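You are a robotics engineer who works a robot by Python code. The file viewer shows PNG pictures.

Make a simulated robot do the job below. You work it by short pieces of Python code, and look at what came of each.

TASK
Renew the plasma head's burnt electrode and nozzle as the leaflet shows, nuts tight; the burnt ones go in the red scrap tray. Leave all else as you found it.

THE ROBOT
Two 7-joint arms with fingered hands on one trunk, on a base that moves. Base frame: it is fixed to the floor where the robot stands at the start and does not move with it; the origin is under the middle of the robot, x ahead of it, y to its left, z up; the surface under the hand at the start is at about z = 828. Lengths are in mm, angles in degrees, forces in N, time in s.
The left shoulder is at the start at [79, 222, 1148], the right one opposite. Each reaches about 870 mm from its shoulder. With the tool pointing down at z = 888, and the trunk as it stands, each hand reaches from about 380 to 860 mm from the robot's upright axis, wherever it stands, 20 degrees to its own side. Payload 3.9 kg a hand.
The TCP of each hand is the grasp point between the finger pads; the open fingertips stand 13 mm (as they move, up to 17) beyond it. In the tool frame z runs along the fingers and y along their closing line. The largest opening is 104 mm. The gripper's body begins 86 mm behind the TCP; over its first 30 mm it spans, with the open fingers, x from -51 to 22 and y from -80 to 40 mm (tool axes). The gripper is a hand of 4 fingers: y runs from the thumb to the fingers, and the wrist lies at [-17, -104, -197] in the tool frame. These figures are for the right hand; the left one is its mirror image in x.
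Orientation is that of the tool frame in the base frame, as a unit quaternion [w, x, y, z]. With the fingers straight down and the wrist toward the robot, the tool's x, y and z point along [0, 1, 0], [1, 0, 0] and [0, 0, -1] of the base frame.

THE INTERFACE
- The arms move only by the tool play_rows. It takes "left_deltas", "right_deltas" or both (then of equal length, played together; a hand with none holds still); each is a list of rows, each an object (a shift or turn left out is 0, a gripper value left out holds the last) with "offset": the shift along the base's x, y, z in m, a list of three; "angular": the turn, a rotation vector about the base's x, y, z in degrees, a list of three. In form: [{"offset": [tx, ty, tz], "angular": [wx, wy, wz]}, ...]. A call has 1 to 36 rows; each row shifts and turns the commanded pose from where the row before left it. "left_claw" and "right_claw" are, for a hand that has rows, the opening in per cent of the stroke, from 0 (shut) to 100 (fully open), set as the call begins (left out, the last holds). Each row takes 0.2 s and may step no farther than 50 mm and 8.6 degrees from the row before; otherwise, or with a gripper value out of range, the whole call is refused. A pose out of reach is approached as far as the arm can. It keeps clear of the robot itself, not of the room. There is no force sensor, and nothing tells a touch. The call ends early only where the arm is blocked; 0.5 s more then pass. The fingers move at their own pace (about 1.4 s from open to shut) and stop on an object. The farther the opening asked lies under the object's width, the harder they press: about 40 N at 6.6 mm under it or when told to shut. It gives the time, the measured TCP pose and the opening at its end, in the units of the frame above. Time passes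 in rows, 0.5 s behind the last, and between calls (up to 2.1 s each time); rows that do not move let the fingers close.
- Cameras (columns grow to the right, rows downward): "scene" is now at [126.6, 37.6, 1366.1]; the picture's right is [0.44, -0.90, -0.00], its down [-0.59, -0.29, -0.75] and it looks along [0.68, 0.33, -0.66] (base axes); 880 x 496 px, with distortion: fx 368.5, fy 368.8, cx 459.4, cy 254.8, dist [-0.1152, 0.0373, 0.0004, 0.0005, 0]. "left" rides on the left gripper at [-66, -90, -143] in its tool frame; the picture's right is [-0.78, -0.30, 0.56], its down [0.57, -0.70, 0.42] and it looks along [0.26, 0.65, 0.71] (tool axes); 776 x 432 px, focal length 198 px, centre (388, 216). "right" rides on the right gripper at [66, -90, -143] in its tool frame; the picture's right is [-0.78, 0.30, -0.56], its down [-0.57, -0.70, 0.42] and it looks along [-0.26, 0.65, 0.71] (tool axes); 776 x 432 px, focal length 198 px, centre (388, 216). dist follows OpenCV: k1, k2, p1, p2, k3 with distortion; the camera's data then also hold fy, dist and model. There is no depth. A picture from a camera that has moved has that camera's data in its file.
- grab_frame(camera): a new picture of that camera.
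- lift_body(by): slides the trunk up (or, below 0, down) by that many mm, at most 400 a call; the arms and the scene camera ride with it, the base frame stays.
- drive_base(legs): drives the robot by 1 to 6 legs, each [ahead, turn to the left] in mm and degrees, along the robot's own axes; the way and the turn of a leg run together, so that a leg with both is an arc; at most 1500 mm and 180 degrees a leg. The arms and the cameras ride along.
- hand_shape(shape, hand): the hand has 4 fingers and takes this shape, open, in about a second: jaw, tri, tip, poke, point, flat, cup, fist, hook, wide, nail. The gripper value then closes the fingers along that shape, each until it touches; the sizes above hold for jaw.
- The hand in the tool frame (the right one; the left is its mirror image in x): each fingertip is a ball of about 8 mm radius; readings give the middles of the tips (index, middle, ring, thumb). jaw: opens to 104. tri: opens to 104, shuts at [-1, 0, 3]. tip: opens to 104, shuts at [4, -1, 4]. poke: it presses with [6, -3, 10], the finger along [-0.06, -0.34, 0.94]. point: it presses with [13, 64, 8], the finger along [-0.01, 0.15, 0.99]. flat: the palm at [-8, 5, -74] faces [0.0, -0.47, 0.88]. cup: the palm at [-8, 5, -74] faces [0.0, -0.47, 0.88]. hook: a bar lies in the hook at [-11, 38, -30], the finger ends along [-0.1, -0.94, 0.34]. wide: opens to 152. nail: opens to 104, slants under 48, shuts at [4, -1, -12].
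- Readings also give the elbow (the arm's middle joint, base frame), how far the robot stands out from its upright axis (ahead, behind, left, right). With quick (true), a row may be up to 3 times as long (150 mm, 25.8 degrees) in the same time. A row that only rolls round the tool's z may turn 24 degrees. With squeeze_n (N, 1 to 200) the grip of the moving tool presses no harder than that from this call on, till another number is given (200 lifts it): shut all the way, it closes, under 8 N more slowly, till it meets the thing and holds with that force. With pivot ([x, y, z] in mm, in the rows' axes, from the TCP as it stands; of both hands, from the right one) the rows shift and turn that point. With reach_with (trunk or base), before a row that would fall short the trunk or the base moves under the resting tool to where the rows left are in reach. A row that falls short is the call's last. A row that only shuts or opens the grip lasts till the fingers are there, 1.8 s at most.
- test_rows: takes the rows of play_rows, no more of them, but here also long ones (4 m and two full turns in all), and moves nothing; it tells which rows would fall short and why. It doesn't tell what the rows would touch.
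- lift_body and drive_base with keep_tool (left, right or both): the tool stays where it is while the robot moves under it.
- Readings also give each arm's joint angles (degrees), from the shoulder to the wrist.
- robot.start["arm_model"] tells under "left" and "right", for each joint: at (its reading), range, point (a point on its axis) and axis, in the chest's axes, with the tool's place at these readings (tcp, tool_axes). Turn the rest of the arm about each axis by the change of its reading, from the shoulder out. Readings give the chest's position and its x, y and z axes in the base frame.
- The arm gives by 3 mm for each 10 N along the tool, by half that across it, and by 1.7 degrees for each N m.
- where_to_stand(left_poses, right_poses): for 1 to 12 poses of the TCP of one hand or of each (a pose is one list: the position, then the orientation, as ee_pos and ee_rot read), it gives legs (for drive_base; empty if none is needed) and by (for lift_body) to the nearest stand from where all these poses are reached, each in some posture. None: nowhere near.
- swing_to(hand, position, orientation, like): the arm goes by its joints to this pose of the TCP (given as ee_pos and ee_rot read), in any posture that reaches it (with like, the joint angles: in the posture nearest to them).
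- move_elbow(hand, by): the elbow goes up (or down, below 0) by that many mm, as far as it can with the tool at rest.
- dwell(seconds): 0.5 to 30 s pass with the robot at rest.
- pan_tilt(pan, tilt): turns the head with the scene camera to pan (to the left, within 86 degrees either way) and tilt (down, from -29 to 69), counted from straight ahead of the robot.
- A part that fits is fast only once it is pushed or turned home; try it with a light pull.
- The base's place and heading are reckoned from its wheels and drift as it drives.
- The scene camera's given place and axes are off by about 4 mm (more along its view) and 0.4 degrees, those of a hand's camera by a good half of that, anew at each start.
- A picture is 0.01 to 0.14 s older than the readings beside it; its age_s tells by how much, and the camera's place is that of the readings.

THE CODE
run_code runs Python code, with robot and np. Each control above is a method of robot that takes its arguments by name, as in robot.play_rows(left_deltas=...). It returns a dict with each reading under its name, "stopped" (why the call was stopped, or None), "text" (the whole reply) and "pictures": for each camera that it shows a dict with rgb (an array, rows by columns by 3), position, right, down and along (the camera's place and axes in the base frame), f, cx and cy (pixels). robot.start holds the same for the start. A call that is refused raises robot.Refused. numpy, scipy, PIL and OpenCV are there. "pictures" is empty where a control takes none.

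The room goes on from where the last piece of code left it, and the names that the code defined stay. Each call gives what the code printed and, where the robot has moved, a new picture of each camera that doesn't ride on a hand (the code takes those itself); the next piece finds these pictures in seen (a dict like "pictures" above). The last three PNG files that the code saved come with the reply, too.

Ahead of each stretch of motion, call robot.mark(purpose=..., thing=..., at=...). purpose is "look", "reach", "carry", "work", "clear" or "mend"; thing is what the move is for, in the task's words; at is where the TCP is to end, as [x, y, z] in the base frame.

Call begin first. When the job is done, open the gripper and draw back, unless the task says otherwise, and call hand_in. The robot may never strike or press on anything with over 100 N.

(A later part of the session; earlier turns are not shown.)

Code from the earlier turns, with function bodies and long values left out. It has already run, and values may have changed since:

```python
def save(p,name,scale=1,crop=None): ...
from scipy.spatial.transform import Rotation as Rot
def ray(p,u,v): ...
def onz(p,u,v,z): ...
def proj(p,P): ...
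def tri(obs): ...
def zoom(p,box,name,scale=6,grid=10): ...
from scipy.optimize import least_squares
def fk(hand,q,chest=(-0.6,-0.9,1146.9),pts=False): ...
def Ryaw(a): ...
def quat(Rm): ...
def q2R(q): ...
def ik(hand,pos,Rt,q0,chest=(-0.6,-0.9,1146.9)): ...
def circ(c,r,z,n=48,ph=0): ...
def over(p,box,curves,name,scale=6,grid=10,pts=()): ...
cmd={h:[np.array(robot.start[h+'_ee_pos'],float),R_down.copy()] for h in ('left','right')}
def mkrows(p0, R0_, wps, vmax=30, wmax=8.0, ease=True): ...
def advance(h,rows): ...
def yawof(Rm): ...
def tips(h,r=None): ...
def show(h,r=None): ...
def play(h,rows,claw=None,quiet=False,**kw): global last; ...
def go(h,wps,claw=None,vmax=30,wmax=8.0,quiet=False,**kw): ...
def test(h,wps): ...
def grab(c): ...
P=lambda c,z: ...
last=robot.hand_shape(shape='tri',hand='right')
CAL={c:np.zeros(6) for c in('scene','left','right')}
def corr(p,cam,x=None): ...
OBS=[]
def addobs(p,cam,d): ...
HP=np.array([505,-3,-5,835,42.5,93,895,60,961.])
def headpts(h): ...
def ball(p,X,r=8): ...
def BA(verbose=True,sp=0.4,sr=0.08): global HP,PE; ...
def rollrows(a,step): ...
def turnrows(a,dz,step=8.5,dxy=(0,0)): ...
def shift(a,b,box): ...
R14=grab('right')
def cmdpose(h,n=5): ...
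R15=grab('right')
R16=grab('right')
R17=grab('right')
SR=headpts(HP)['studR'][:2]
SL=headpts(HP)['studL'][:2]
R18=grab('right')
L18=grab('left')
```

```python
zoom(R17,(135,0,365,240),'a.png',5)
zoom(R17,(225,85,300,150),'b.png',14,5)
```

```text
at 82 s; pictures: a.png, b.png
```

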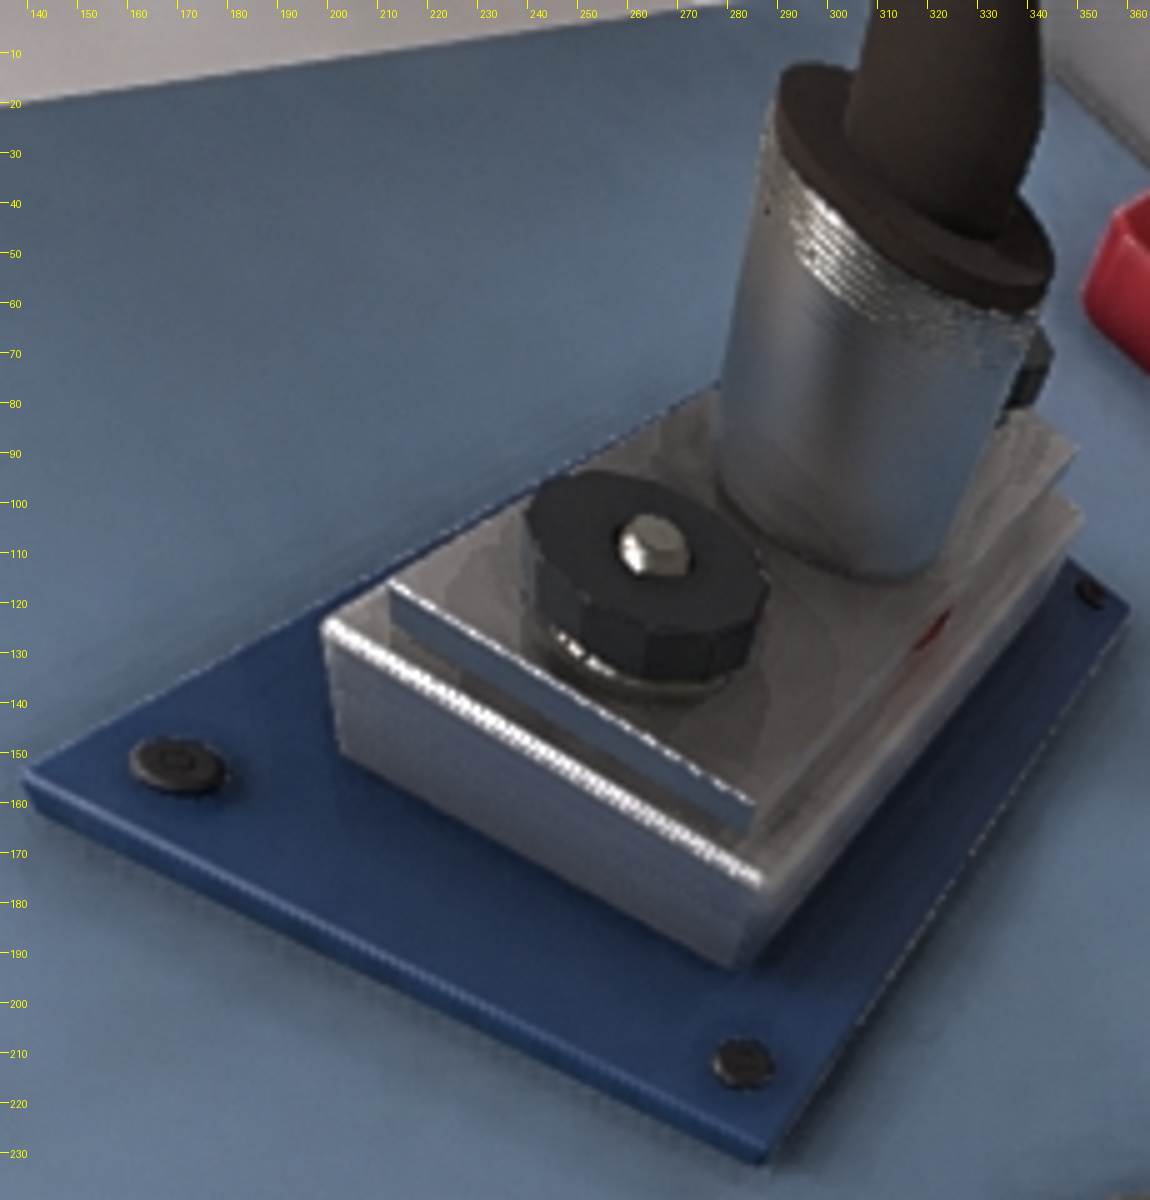

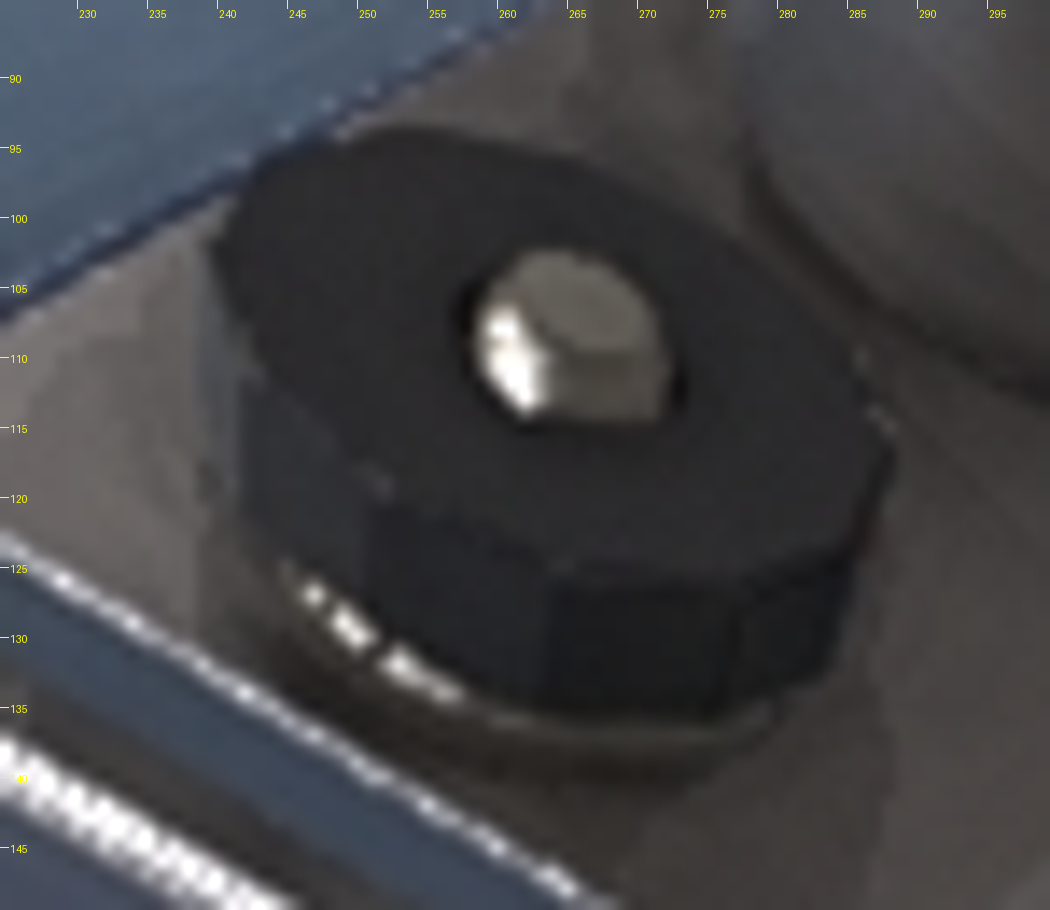

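```python
addobs(R17,'right',dict(scrFR=(170,152.3),scrBR=(283.2,212),scrBL=(352.8,118),studR=(266.2,106)))
addobs(R18,'right',dict(scrFR=(353.8,319.8),studR=(358,266.6),tip=(327,219.2)))
BA(sp=0.7,sr=0.12); print(PE[-2:])
def cor(p,cam):
    for i,(pp,c,d) in enumerate(OBS):
        if pp is p: return corr(p,cam,CAL[cam]+PE[i])
    return corr(p,cam)
H=headpts(HP); SR=H['studR'][:2]; SL=H['studL'][:2]; C=HP[:2].copy(); print(SR,SL,C)
def hrect(a,b,z):
    Rm=Rot.from_euler('z',HP[2],degrees=True).as_matrix()
    return np.array([[a,b,z],[a,-b,z],[-a,-b,z],[-a,b,z],[a,b,z]])@Rm.T+[HP[0],HP[1],0]
cv=[circ(SR,15,889),circ(SR,15,879),circ(SR,13,875),hrect(23,75,873),hrect(23,75,867),hrect(30,78,861),circ(C,20.5,873),circ(C,20,931),circ(C,20,928),circ(C,12,931),hrect(50,104,830),hrect(50,104,823)]
over(cor(R17,'right'),(135,0,365,240),cv,'a.png',5)
over(cor(R18,'right'),(260,200,400,340),cv,'b.png',8)
```

```text
{'scene': array([ 1.42,  1.93, -3.67, -0.07,  0.22,  0.11]), 'left': array([ 0.39,  0.88, -1.42, -0.21,  0.05,  0.  ]), 'right': array([ 1.73, -1.32, -1.56,  0.09,  0.13, -0.22])}
HP [503.02  -4.76  -4.44 832.37  42.98  92.75 893.18  59.65 961.3 ] sd [0.38 0.37 0.13 0.9  0.15 0.26 0.81 0.21 0.75]
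rms px 0.1795467314065419 max 0.5380916057410445 fobs [ 0.16 -0.49  0.46 -0.29  0.23  0.24 -0.25  0.21]
[[-0.4   0.23  0.28  0.02 -0.01  0.02]
 [-0.43 -0.   -0.34  0.    0.   -0.02]]
[498.4  -64.23] [507.65  54.72] [503.02  -4.76]
at 82 s; pictures: a.png, b.png
```

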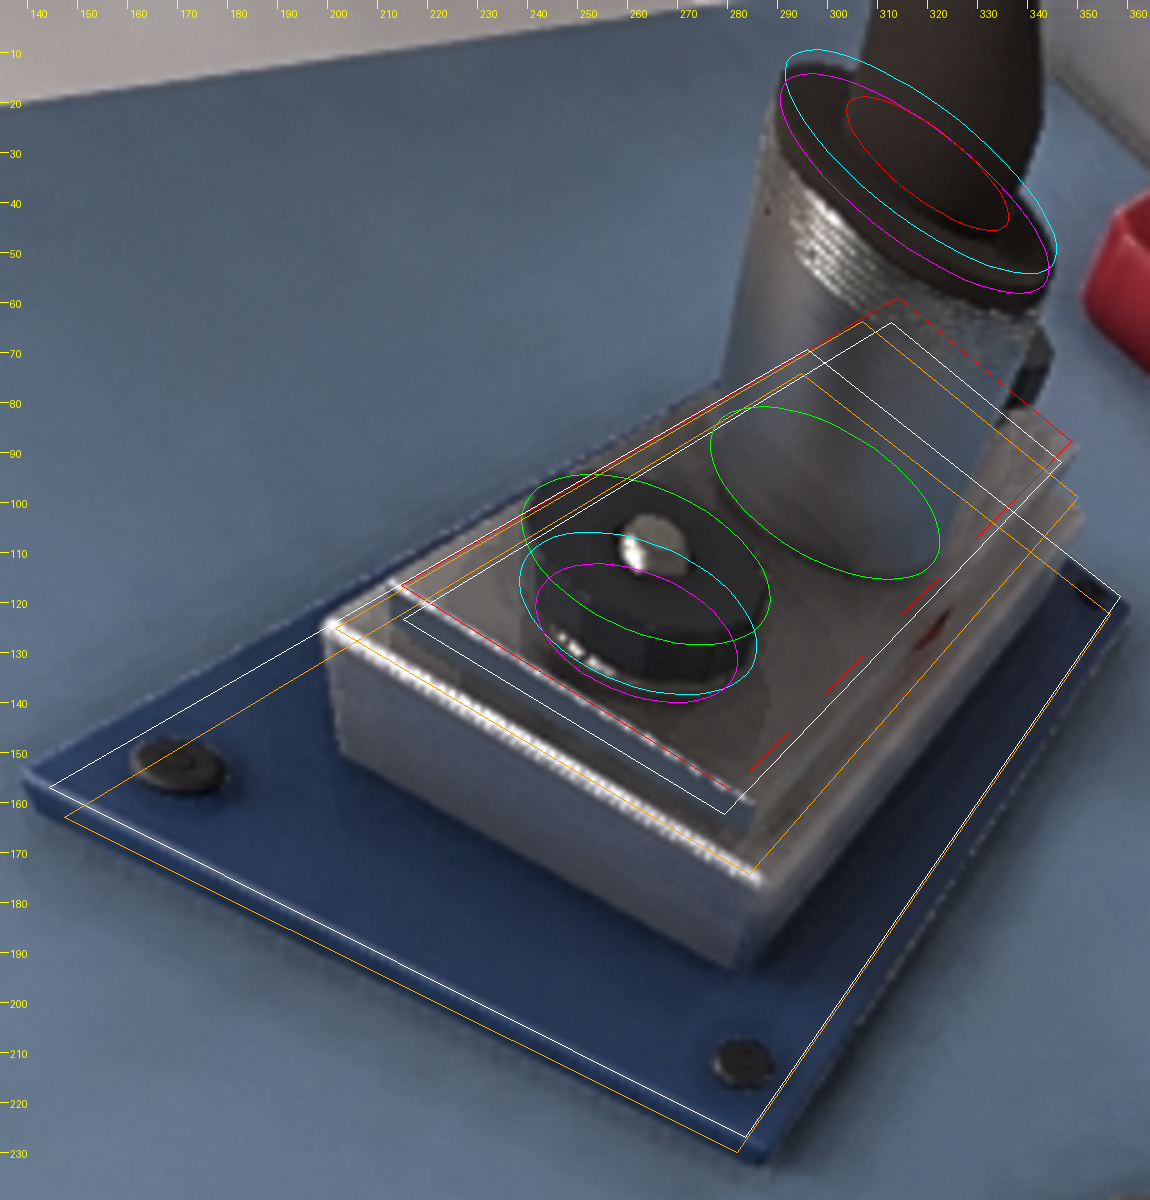

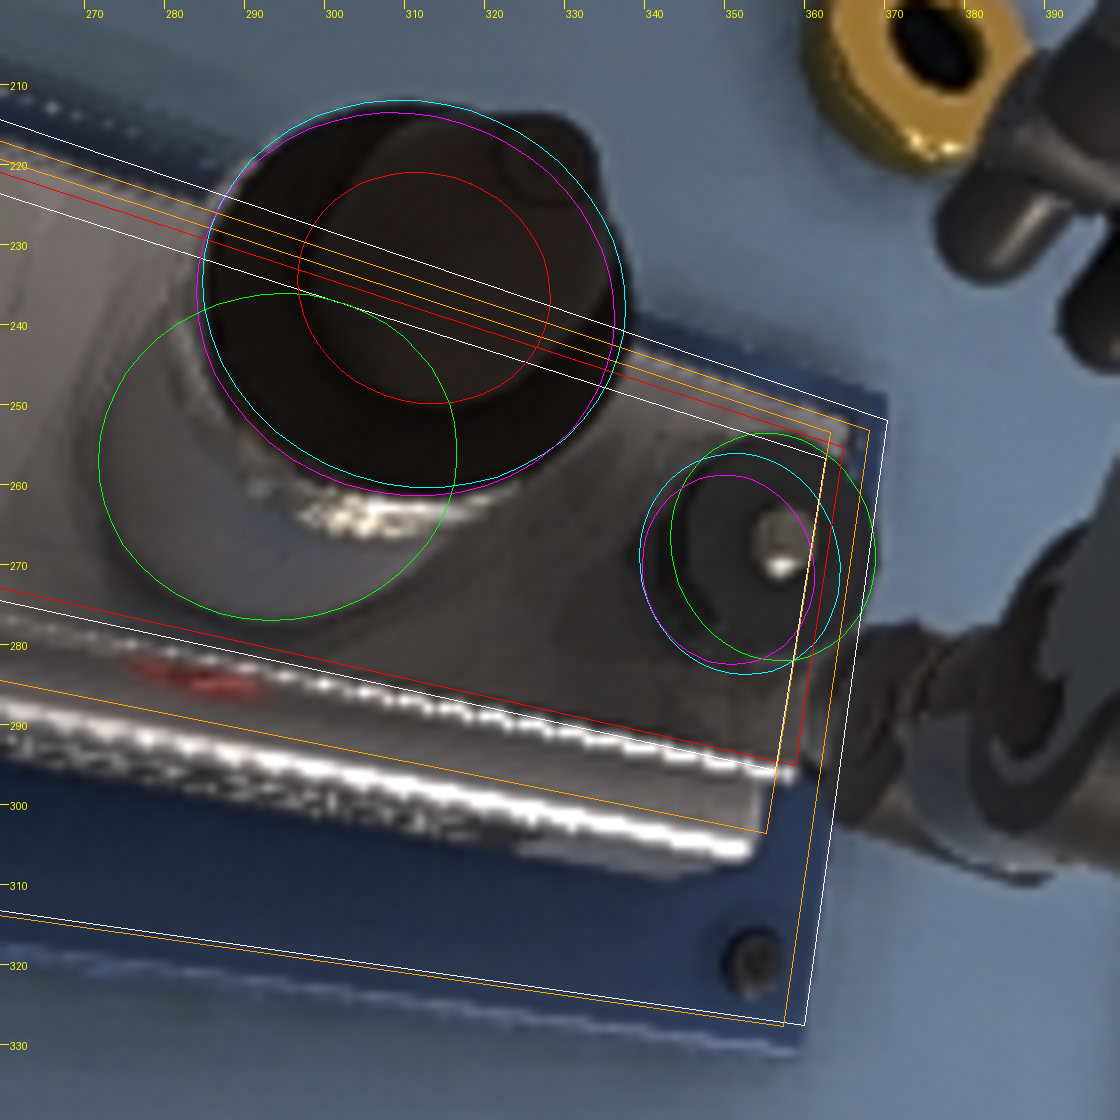

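```python
cp=cmdpose('right'); print(cp,cmd['right'][0]); 
test('right',[(P(SR,890),Ryaw(-52)),(P(SR,890),Ryaw(38))])
def tcp_for(c,z,yaw,off):
    return P(c,z)-Ryaw(yaw)@np.array([off[0],off[1],0])
OFFN=np.array([-0.5,1.2])
go('right',[(tcp_for(SR,905,-42,OFFN),Ryaw(-42),12),(tcp_for(SR,890.3,-48,OFFN),Ryaw(-48),6)],claw=40)
R19=grab('right'); L19=grab('left')
zoom(R19,(260,170,460,370),'b.png',6); zoom(L19,(600,20,776,200),'a.png',6)
```

```text
[498.29 -67.58 935.13] [498.43 -67.16 935.  ]
every row is in reach
right fingertips at the last pose, as now bent (base frame): [[517.0, -39.0, 886.0], [529.0, -55.0, 886.0], [511.0, -93.0, 944.0], [475.0, -83.0, 887.0]]
right t 83.8 pos [497.3, -63.8, 889.2] err [-0.67 -0.79 -1.1 ] yaw -47.9 rerr [0.   0.   0.09] w 42.2 stop None
   tips [[9.1, 29.2, 4.2], [-10.4, 29.3, 3.6], [-29.3, -6.5, -54.5], [-0.1, -29.8, 2.9]] q [97.2, 45.7, -102.2, 124.0, 67.6, -92.9, 148.0] chestz 1145.5
at 84 s; pictures: scene, b.png, a.png
```

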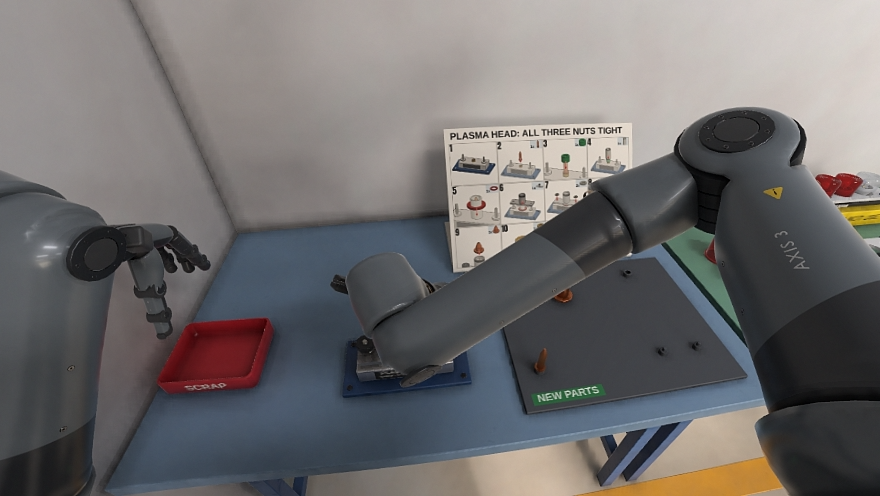

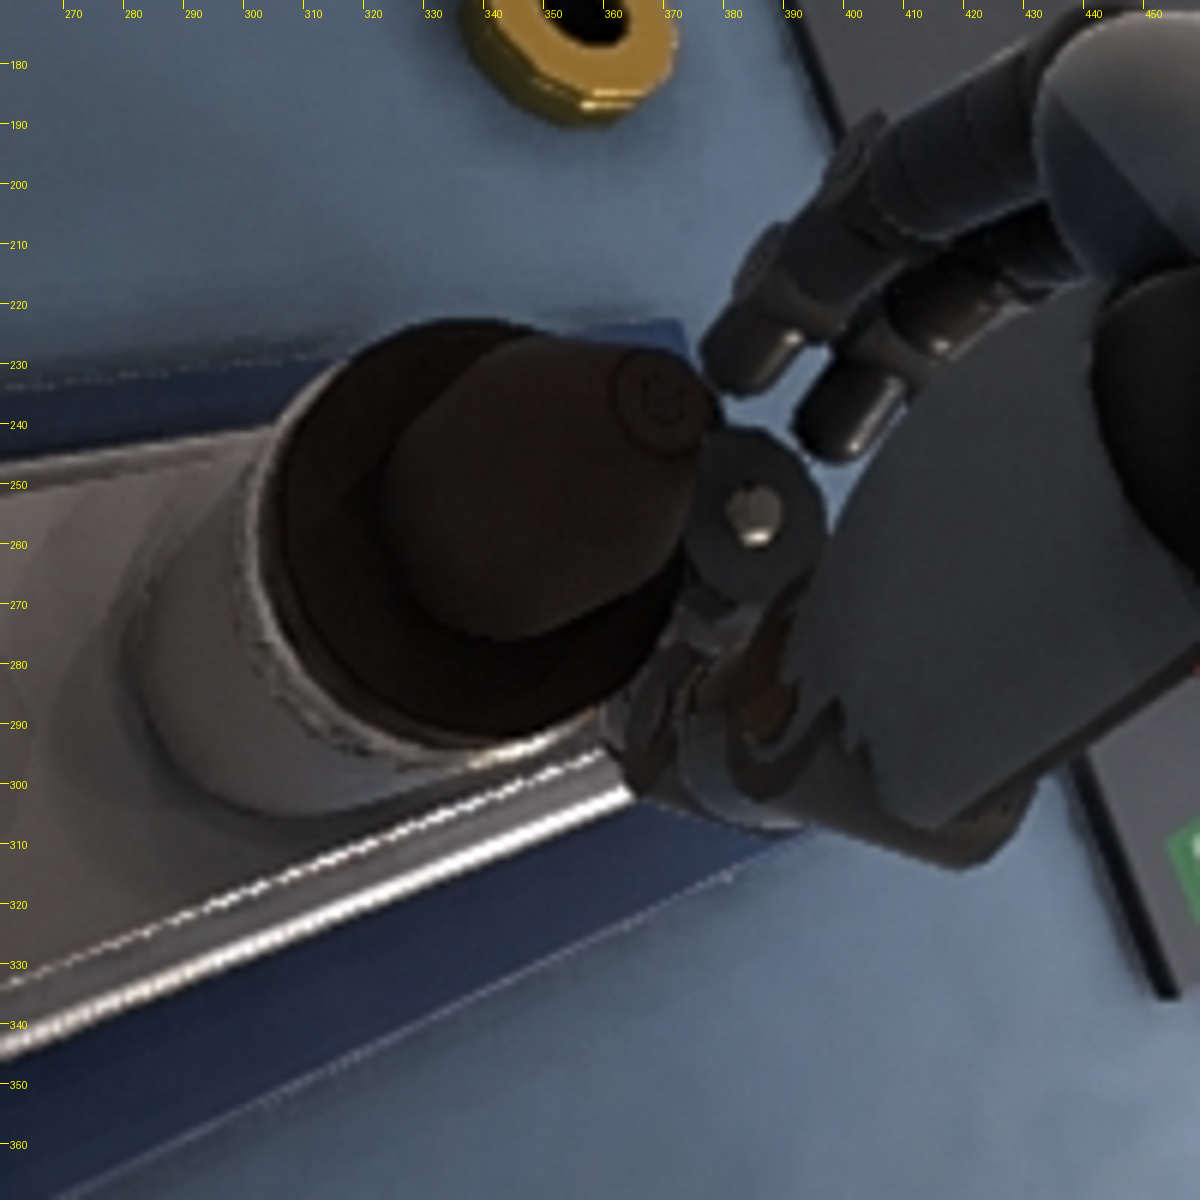

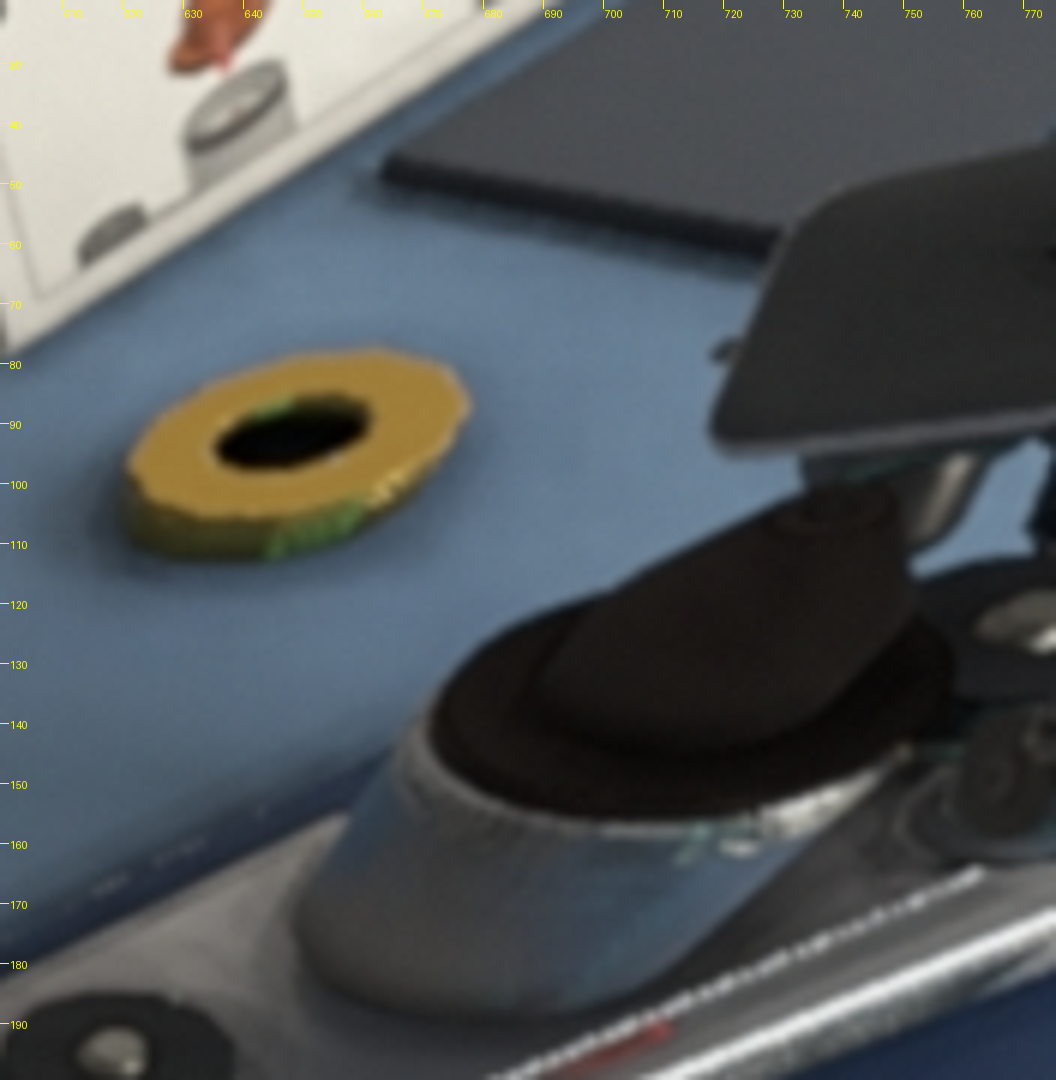

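```python
def circ3(T):
    A=T[[0,1,3],:2]; rr=np.array([5.5,5.5,7.0])
    s=least_squares(lambda x:np.linalg.norm(A-x[:2],axis=1)-rr-x[2],[A[:,0].mean(),A[:,1].mean(),15]); return s.x
def arc(c,z0,z1,y0,y1,off,step=8.4):
    n=int(np.ceil(abs(y1-y0)/step-1e-9))
    return [(tcp_for(c,z0+(z1-z0)*i/n,y0+(y1-y0)*i/n,off),Ryaw(y0+(y1-y0)*i/n),50,30) for i in range(1,n+1)]
robot.mark(purpose="work",thing="right thumb nut",at=[498,-64,891])
play('right',[{},{},{}],claw=0,squeeze_n=30)
print(circ3(tips('right')),circ3(np.array(last['right_fingertips'])))
go('right',arc(SR,890.3,890.6,-48,30,OFFN,7))
print(circ3(tips('right')),circ3(np.array(last['right_fingertips'])))
R20=grab('right'); L20=grab('left'); S20=grab('scene')
zoom(R20,(290,150,460,330),'b.png',6); zoom(L20,(600,20,776,200),'a.png',6); zoom(S20,(370,260,480,380),'c.png',8)
```

```text
right t 85.8 pos [496.0, -63.3, 889.9] err [-1.97 -0.29 -0.4 ] yaw -47.7 rerr [ 0.15 -0.07  0.31] w 17.7 stop None
   tips [[8.2, 18.5, 3.8], [-11.2, 15.9, 3.5], [-30.1, -6.9, -62.3], [0.0, -19.0, 2.2]] q [97.2, 45.8, -102.3, 124.2, 67.5, -92.9, 148.0] chestz 1145.5
[497.34 -63.82  13.3 ] [ 0.63  1.29 13.3 ]
right t 88.6 pos [498.2, -65.7, 889.7] err [ 1.09 -1.3  -0.9 ] yaw 30.4 rerr [ 0.03 -0.41  0.41] w 17.1 stop None
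   tips [[8.2, 18.5, 3.8], [-11.2, 15.3, 4.3], [-29.6, -4.4, -64.1], [0.0, -19.0, 2.2]] q [98.4, 69.9, -116.9, 132.8, 35.8, -38.4, 82.4] chestz 1147.7
[498.7  -64.16  13.22] [ 1.09  1.19 13.22]
at 89 s; pictures: scene, b.png, a.png, c.png
```

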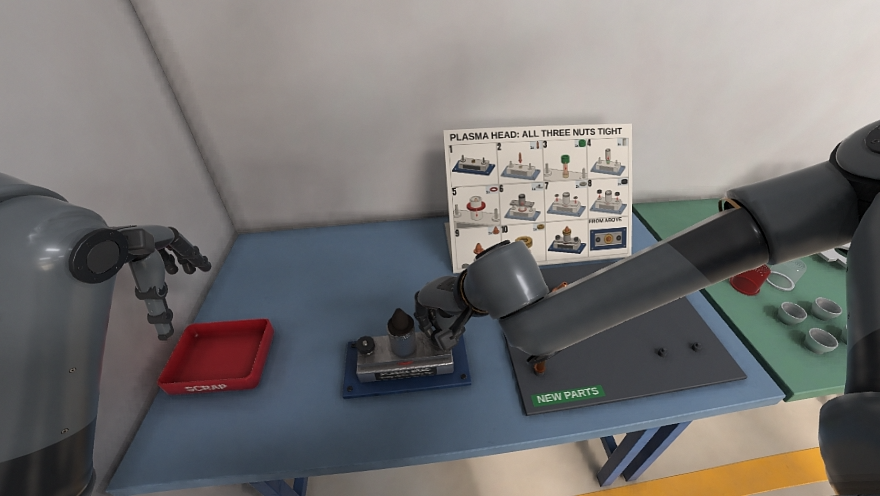

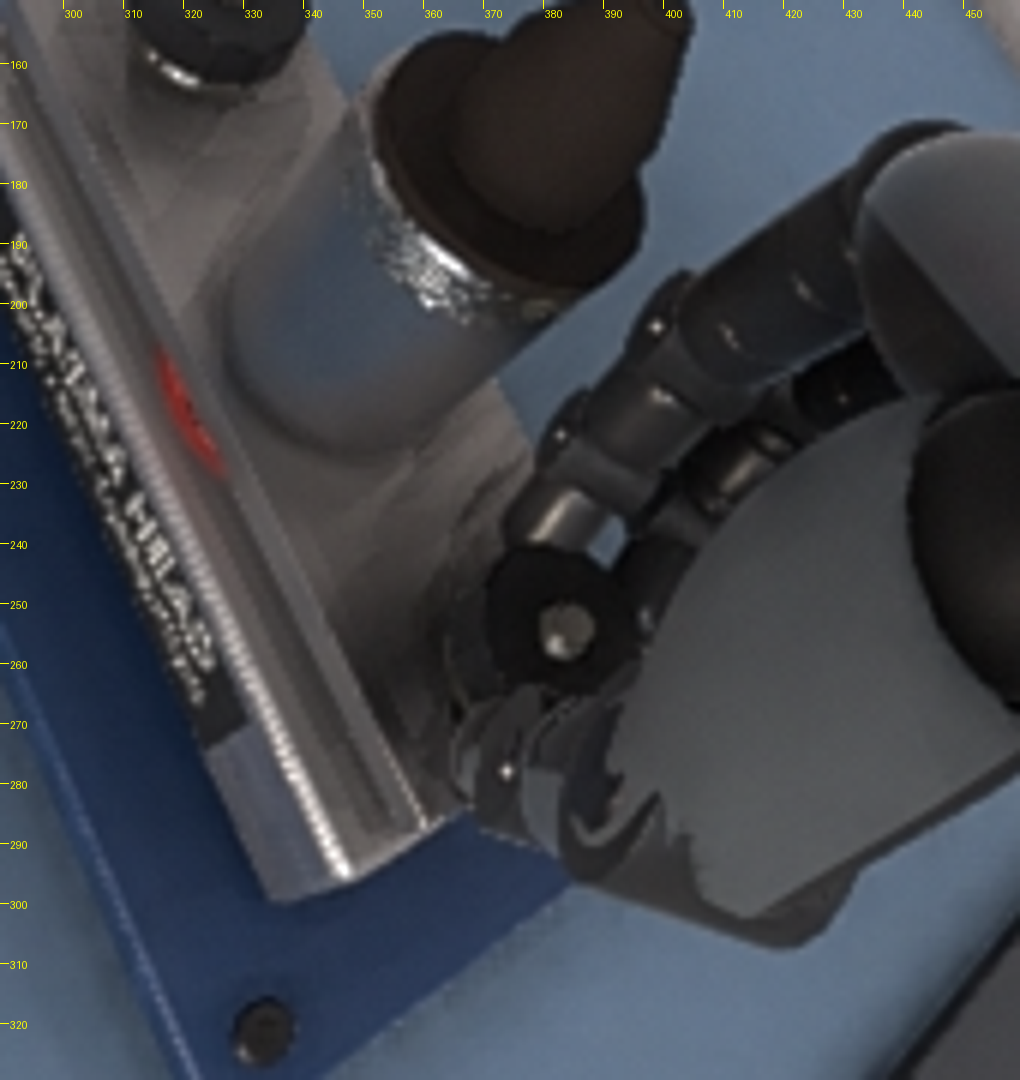

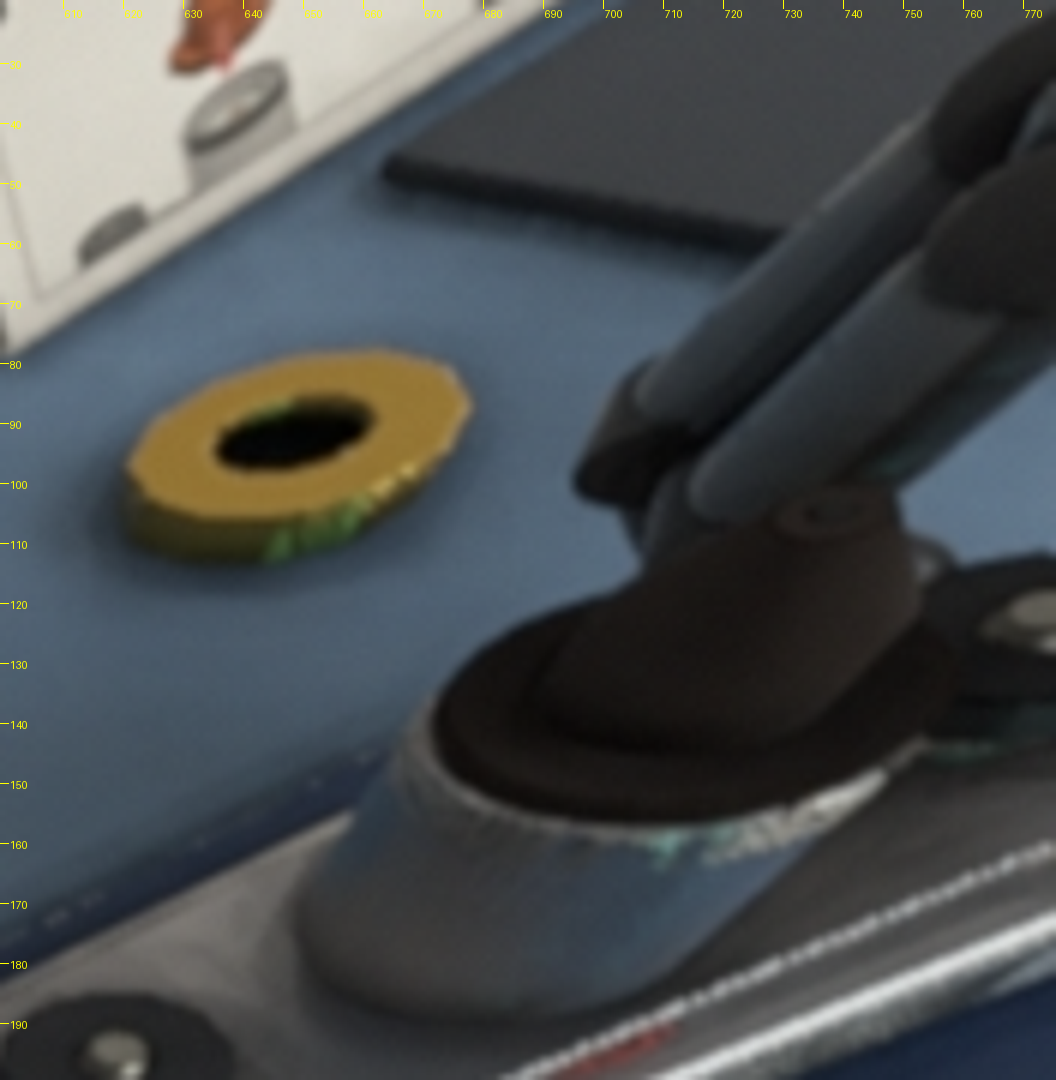

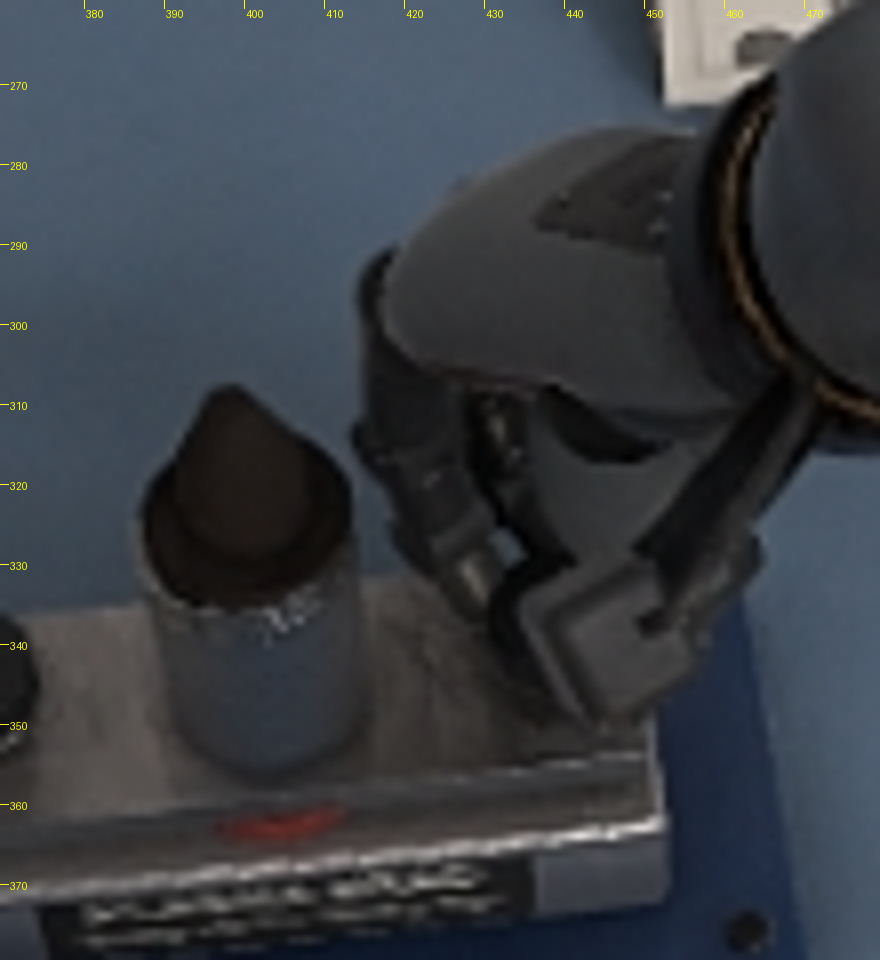

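```python
OFFN=np.array([0.7,1.2])
def sync(h,tol=0.5):
    cp=cmdpose(h,4); d=cp-cmd[h][0]
    if np.abs(d).max()>tol: cmd[h][0]=cp
    return d
def stroke(h,c,zg,y0,y1,off,lead,openc=33,sq=30,back=15,step=8.4,opened=False):
    # release, roll back to y0 at height zg, grip, turn to y1
    yc=yawof(cmd[h][1])
    if not opened:
        p=cmd[h][0].copy(); p[2]=zg
        n=int(np.ceil(abs(y0-yc)/back))
        rows=mkrows(cmd[h][0],cmd[h][1],[(p,cmd[h][1])])+[{}]
        # rolls round the tool axis, then the small shift
        rows+=rollrows(y0-yc,back)
        d=(tcp_for(c,zg,y0,off)-p)/1000
        play(h,rows+[{'offset':[float(x) for x in d]}],claw=openc,quiet=True)
        if last['stopped']: return None
    play(h,[{}],claw=0,squeeze_n=sq,quiet=True); z0=last[h+'_ee_pos'][2]; c0=circ3(tips(h))
    go(h,arc(c,zg,zg+lead,y0,y1,off,step),quiet=True)
    z1=last[h+'_ee_pos'][2]; ye=yawof(q2R(last[h+'_ee_rot']))
    print('t',last['t'],'zg %.1f z0 %.1f z1 %.1f'%(zg,z0,z1),'yaw %.1f'%ye,'c0',c0,'c1',circ3(tips(h)),'w',last[h+'_grip_width'],'q',last[h+'_joint angles'],last['stopped'])
    return z0,z1
tot=78; zg=890.6
for i in range(4):
    sync('right')
    zg+=0.33
    o=stroke('right',SR,zg,-54,36,OFFN,4.0); tot+=90
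    if o is None or last['stopped'] or o[1]-o[0]>2.3: break
print(tot)
R21=grab('right'); L21=grab('left')
zoom(R21,(290,150,460,330),'b.png',6); zoom(L21,(600,20,776,200),'a.png',6)
```

```text
t 95.4 zg 890.9 z0 890.9 z1 890.9 yaw 36.2 c0 [498.87 -63.41  15.88] c1 [499.61 -63.19  12.78] w 16.9 q [100.4, 70.9, -118.5, 132.1, 38.6, -32.9, 75.5] None
t 101.3 zg 891.3 z0 890.6 z1 891.2 yaw 36.0 c0 [501.08 -62.95  16.14] c1 [498.65 -64.63  12.93] w 18.7 q [98.6, 71.1, -116.5, 132.3, 39.6, -34.5, 73.9] None
t 107.2 zg 891.6 z0 890.6 z1 891.6 yaw 36.3 c0 [500.04 -62.67  13.66] c1 [499.49 -62.59  13.07] w 17.7 q [98.5, 71.0, -116.4, 132.1, 39.7, -34.0, 73.8] None
t 113.2 zg 891.9 z0 891.9 z1 893.0 yaw 36.0 c0 [498.67 -65.1   13.09] c1 [498.85 -64.14  12.16] w 14.2 q [98.0, 71.3, -115.4, 132.3, 40.6, -34.7, 73.2] None
438
at 113 s; pictures: scene, b.png, a.png
```

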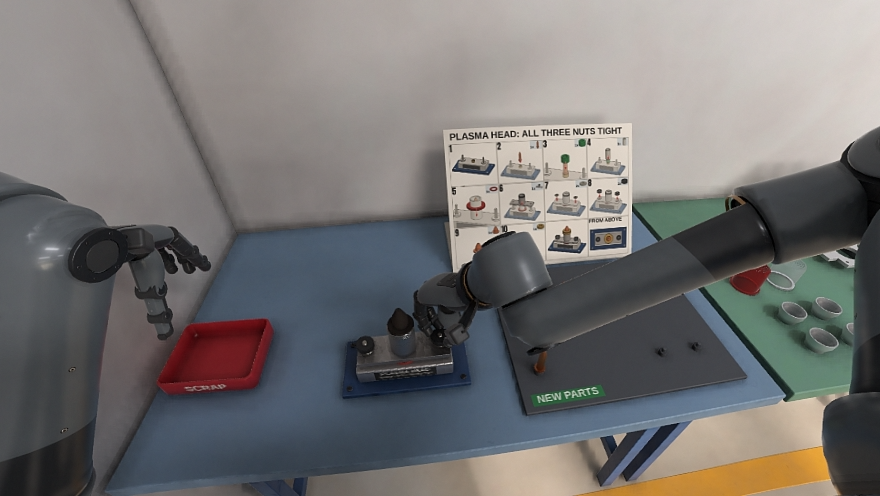

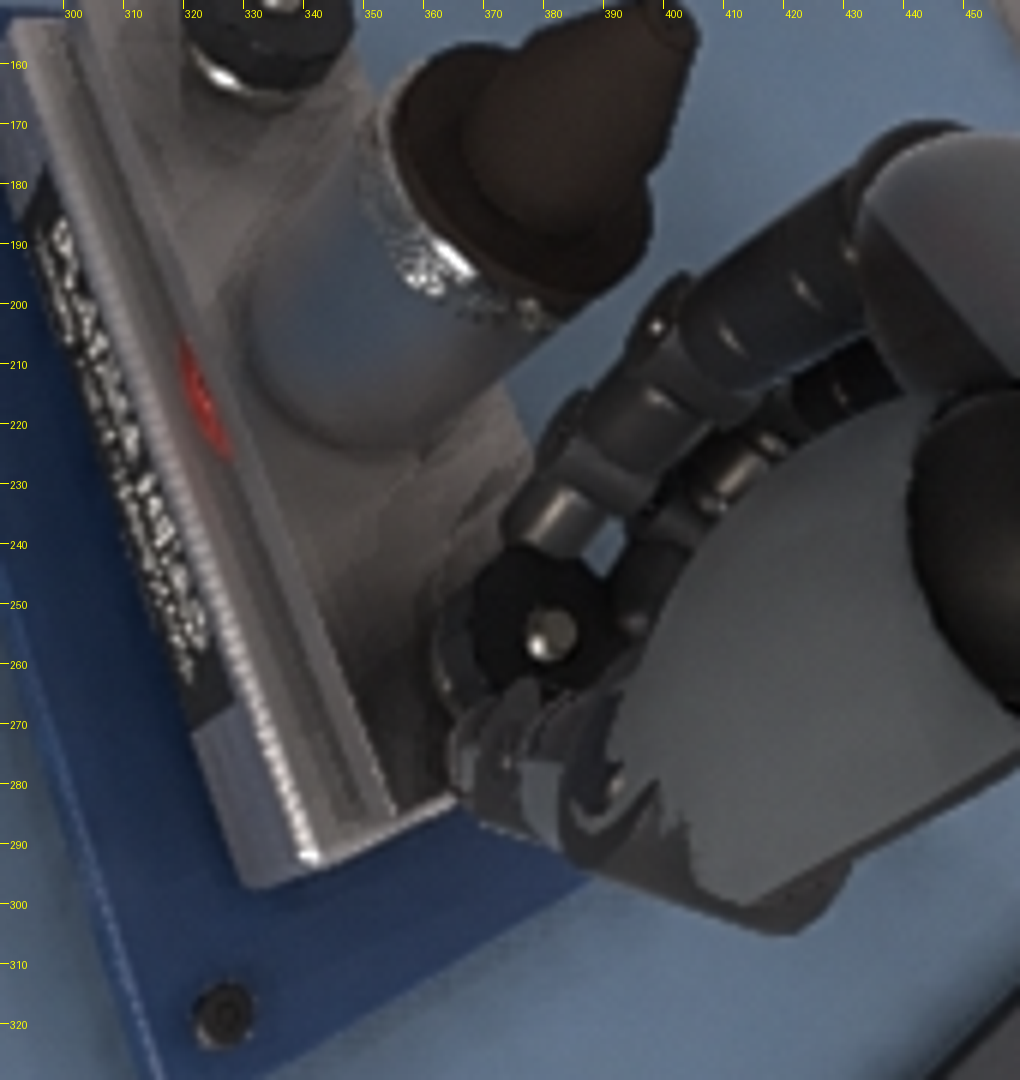

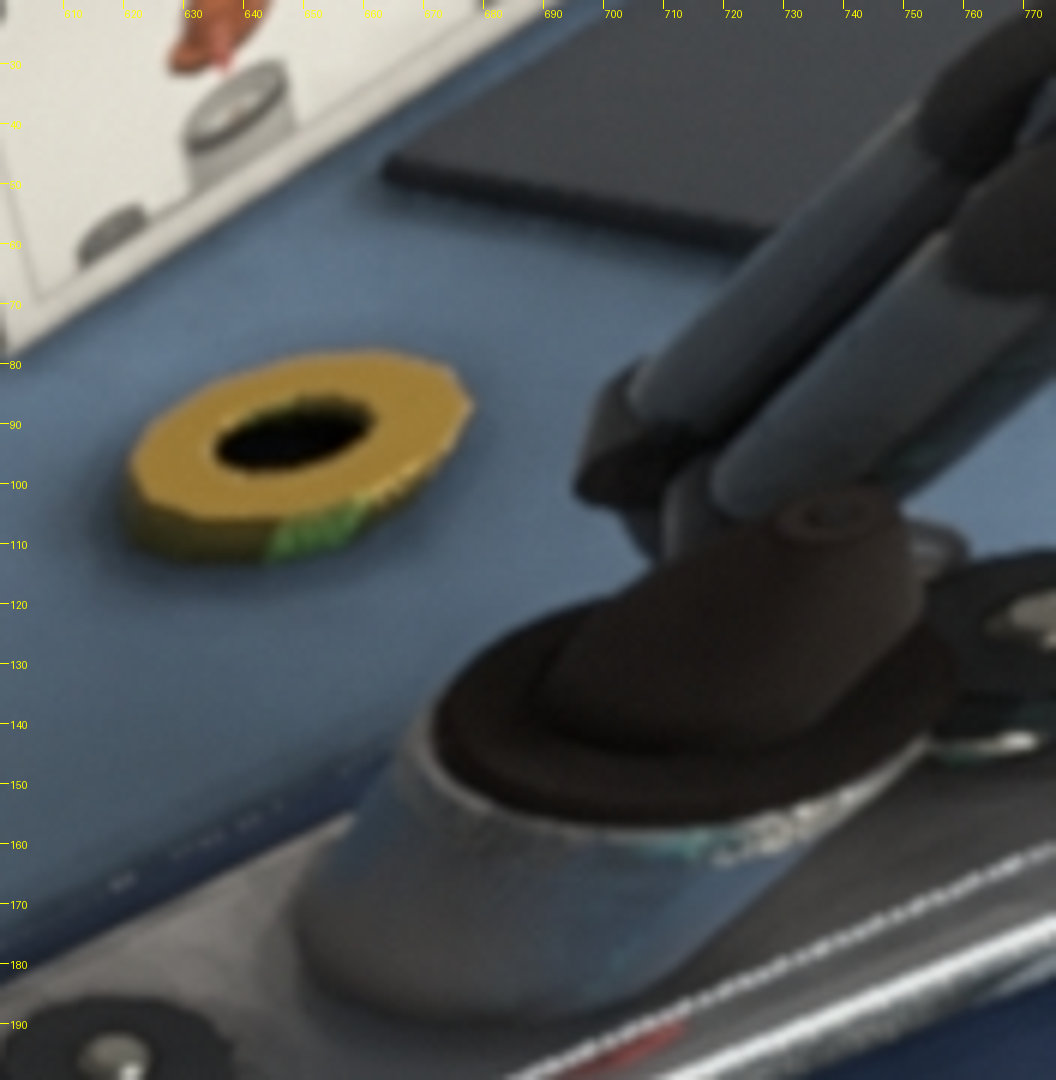

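```python
def stroke(h,c,zg,y0,y1,off,lead,openc=33,sq=30,back=15,step=8.4,opened=False):
    yc=yawof(cmd[h][1])
    if not opened:
        p=cmd[h][0].copy(); p[2]=zg
        rows=mkrows(cmd[h][0],cmd[h][1],[(p,cmd[h][1])])+[{}]
        rows+=rollrows(y0-yc,back)
        d=(tcp_for(c,zg,y0,off)-p)/1000
        play(h,rows+[{'offset':[float(x) for x in d]}],claw=openc,quiet=True)
        if last['stopped']: return None
    play(h,[{},{}],claw=0,squeeze_n=sq,quiet=True); z0=last[h+'_ee_pos'][2]; c0=circ3(tips(h)); t0=circ3(np.array(last[h+'_fingertips']))
    go(h,arc(c,zg,zg+lead,y0,y1,off,step),quiet=True)
    z1=last[h+'_ee_pos'][2]; ye=yawof(q2R(last[h+'_ee_rot']))
    print('t',last['t'],'zg %.1f z0 %.1f z1 %.1f'%(zg,z0,z1),'yaw %.1f'%ye,'c0',c0,t0[:2],'c1',circ3(tips(h)),circ3(np.array(last[h+'_fingertips']))[:2],'w',last[h+'_grip_width'],last['stopped'])
    return z0,z1
OFFN=np.array([0.0,1.2])
for i in range(4):
    sync('right')
    zg+=0.3
    o=stroke('right',SR,zg,-54,36,OFFN,4.0); tot+=90
    if o is None or last['stopped'] or o[1]-o[0]>2.3: break
print(tot)
R22=grab('right'); L22=grab('left')
zoom(R22,(290,150,460,330),'b.png',6); zoom(L22,(700,80,776,170),'a.png',10)
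```

```text
t 119.3 zg 892.2 z0 893.0 z1 894.9 yaw 36.0 c0 [498.89 -63.07  13.14] [0.27 1.14] c1 [498.   -62.9   13.57] [1.55 1.63] w 17.3 None
t 125.5 zg 892.5 z0 892.4 z1 892.9 yaw 35.8 c0 [499.58 -64.31  13.73] [0.48 0.48] c1 [498.19 -63.91  13.09] [0.88 0.99] w 16.5 None
t 131.8 zg 892.8 z0 894.0 z1 894.2 yaw 35.7 c0 [497.53 -64.42  13.41] [0.08 0.8 ] c1 [499.69 -64.51  12.74] [0.06 1.63] w 15.9 None
t 138.1 zg 893.1 z0 891.8 z1 892.5 yaw 36.0 c0 [499.33 -64.08  13.47] [1.96 1.27] c1 [498.23 -63.42  12.38] [1.72 2.53] w 18.5 None
798
at 138 s; pictures: scene, b.png, a.png
```

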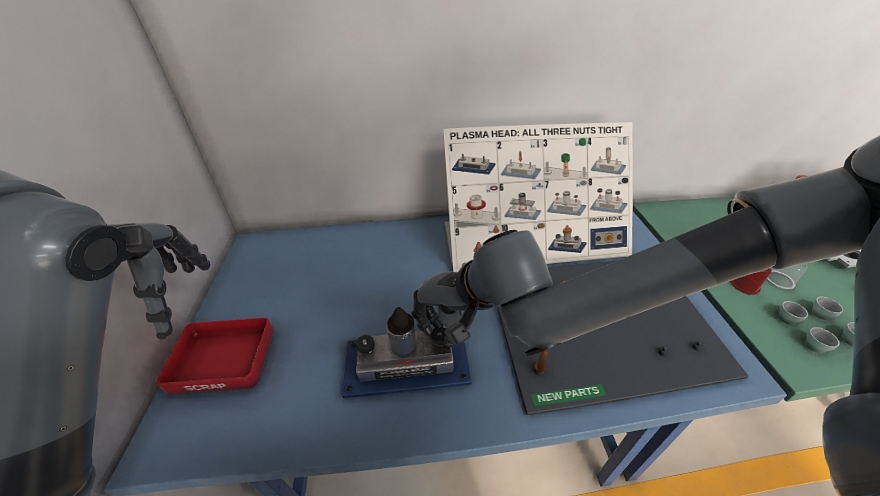

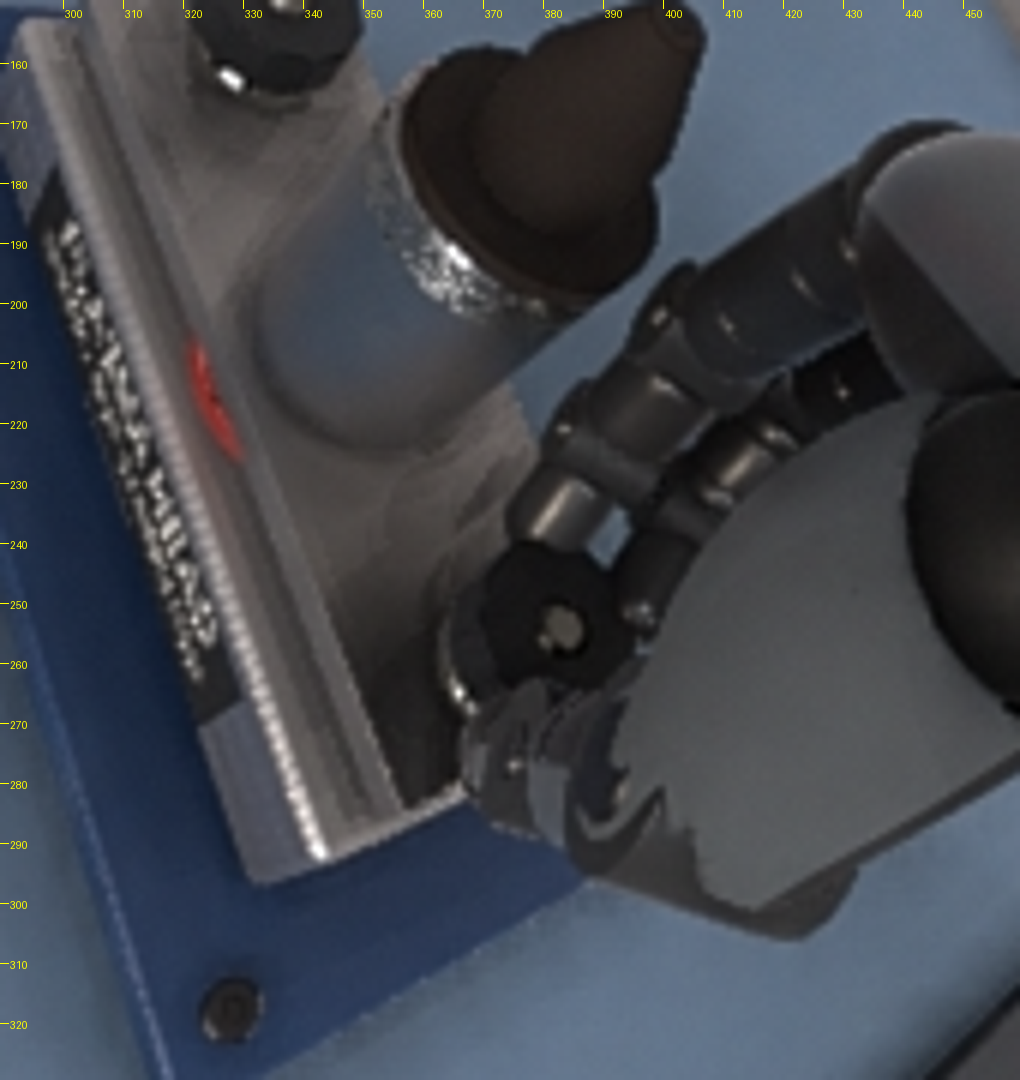

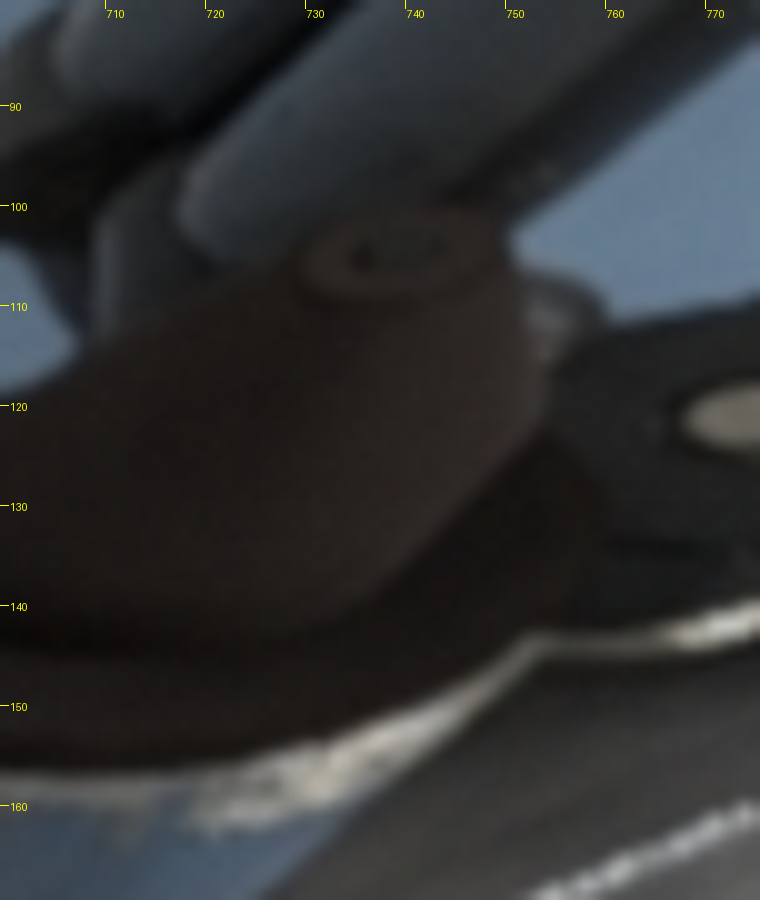

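```python
prev=R22
for i in range(4):
    sync('right')
    zg+=0.3
    o=stroke('right',SR,zg,-54,36,OFFN,4.0); tot+=90
    cur=grab('right'); s=shift(prev,cur,(352,150,410,205))[0]; print(tot,s,shift(R22,cur,(352,150,410,205)))
    if o is None or last['stopped'] or o[1]-o[0]>2.6 or np.linalg.norm(s)>2.2: break
    prev=cur
R23=cur; L23=grab('left')
zoom(R23,(290,150,460,330),'b.png',6); zoom(L23,(700,80,776,170),'a.png',10)
```

```text
t 144.7 zg 893.4 z0 892.5 z1 894.3 yaw 35.8 c0 [499.28 -64.28  13.06] [1.41 1.74] c1 [498.08 -62.56  12.62] [2.74 1.72] w 17.0 None
888 [-1.28  1.65] (array([-1.28,  1.65], dtype=float32), 0.955)
t 151.0 zg 893.7 z0 893.3 z1 893.6 yaw 35.8 c0 [500.35 -65.16  13.07] [-0.14  1.46] c1 [499.07 -61.96  13.  ] [0.64 2.28] w 16.4 None
978 [1.34 0.53] (array([-0.01,  2.14], dtype=float32), 0.948)
t 157.4 zg 894.0 z0 892.5 z1 894.4 yaw 35.7 c0 [499.94 -64.37  13.03] [0.82 3.03] c1 [498.15 -62.63  13.62] [1.24 2.18] w 18.2 None
1068 [ 0.1  -1.52] (array([0.16, 0.63], dtype=float32), 0.965)
t 163.6 zg 894.3 z0 894.5 z1 895.6 yaw 36.1 c0 [499.95 -63.62  13.34] [0.9  1.03] c1 [497.97 -61.25  12.8 ] [0.81 1.66] w 18.1 None
1158 [-0.54  1.95] (array([-0.38,  2.56], dtype=float32), 0.951)
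at 164 s; pictures: scene, b.png, a.png
```

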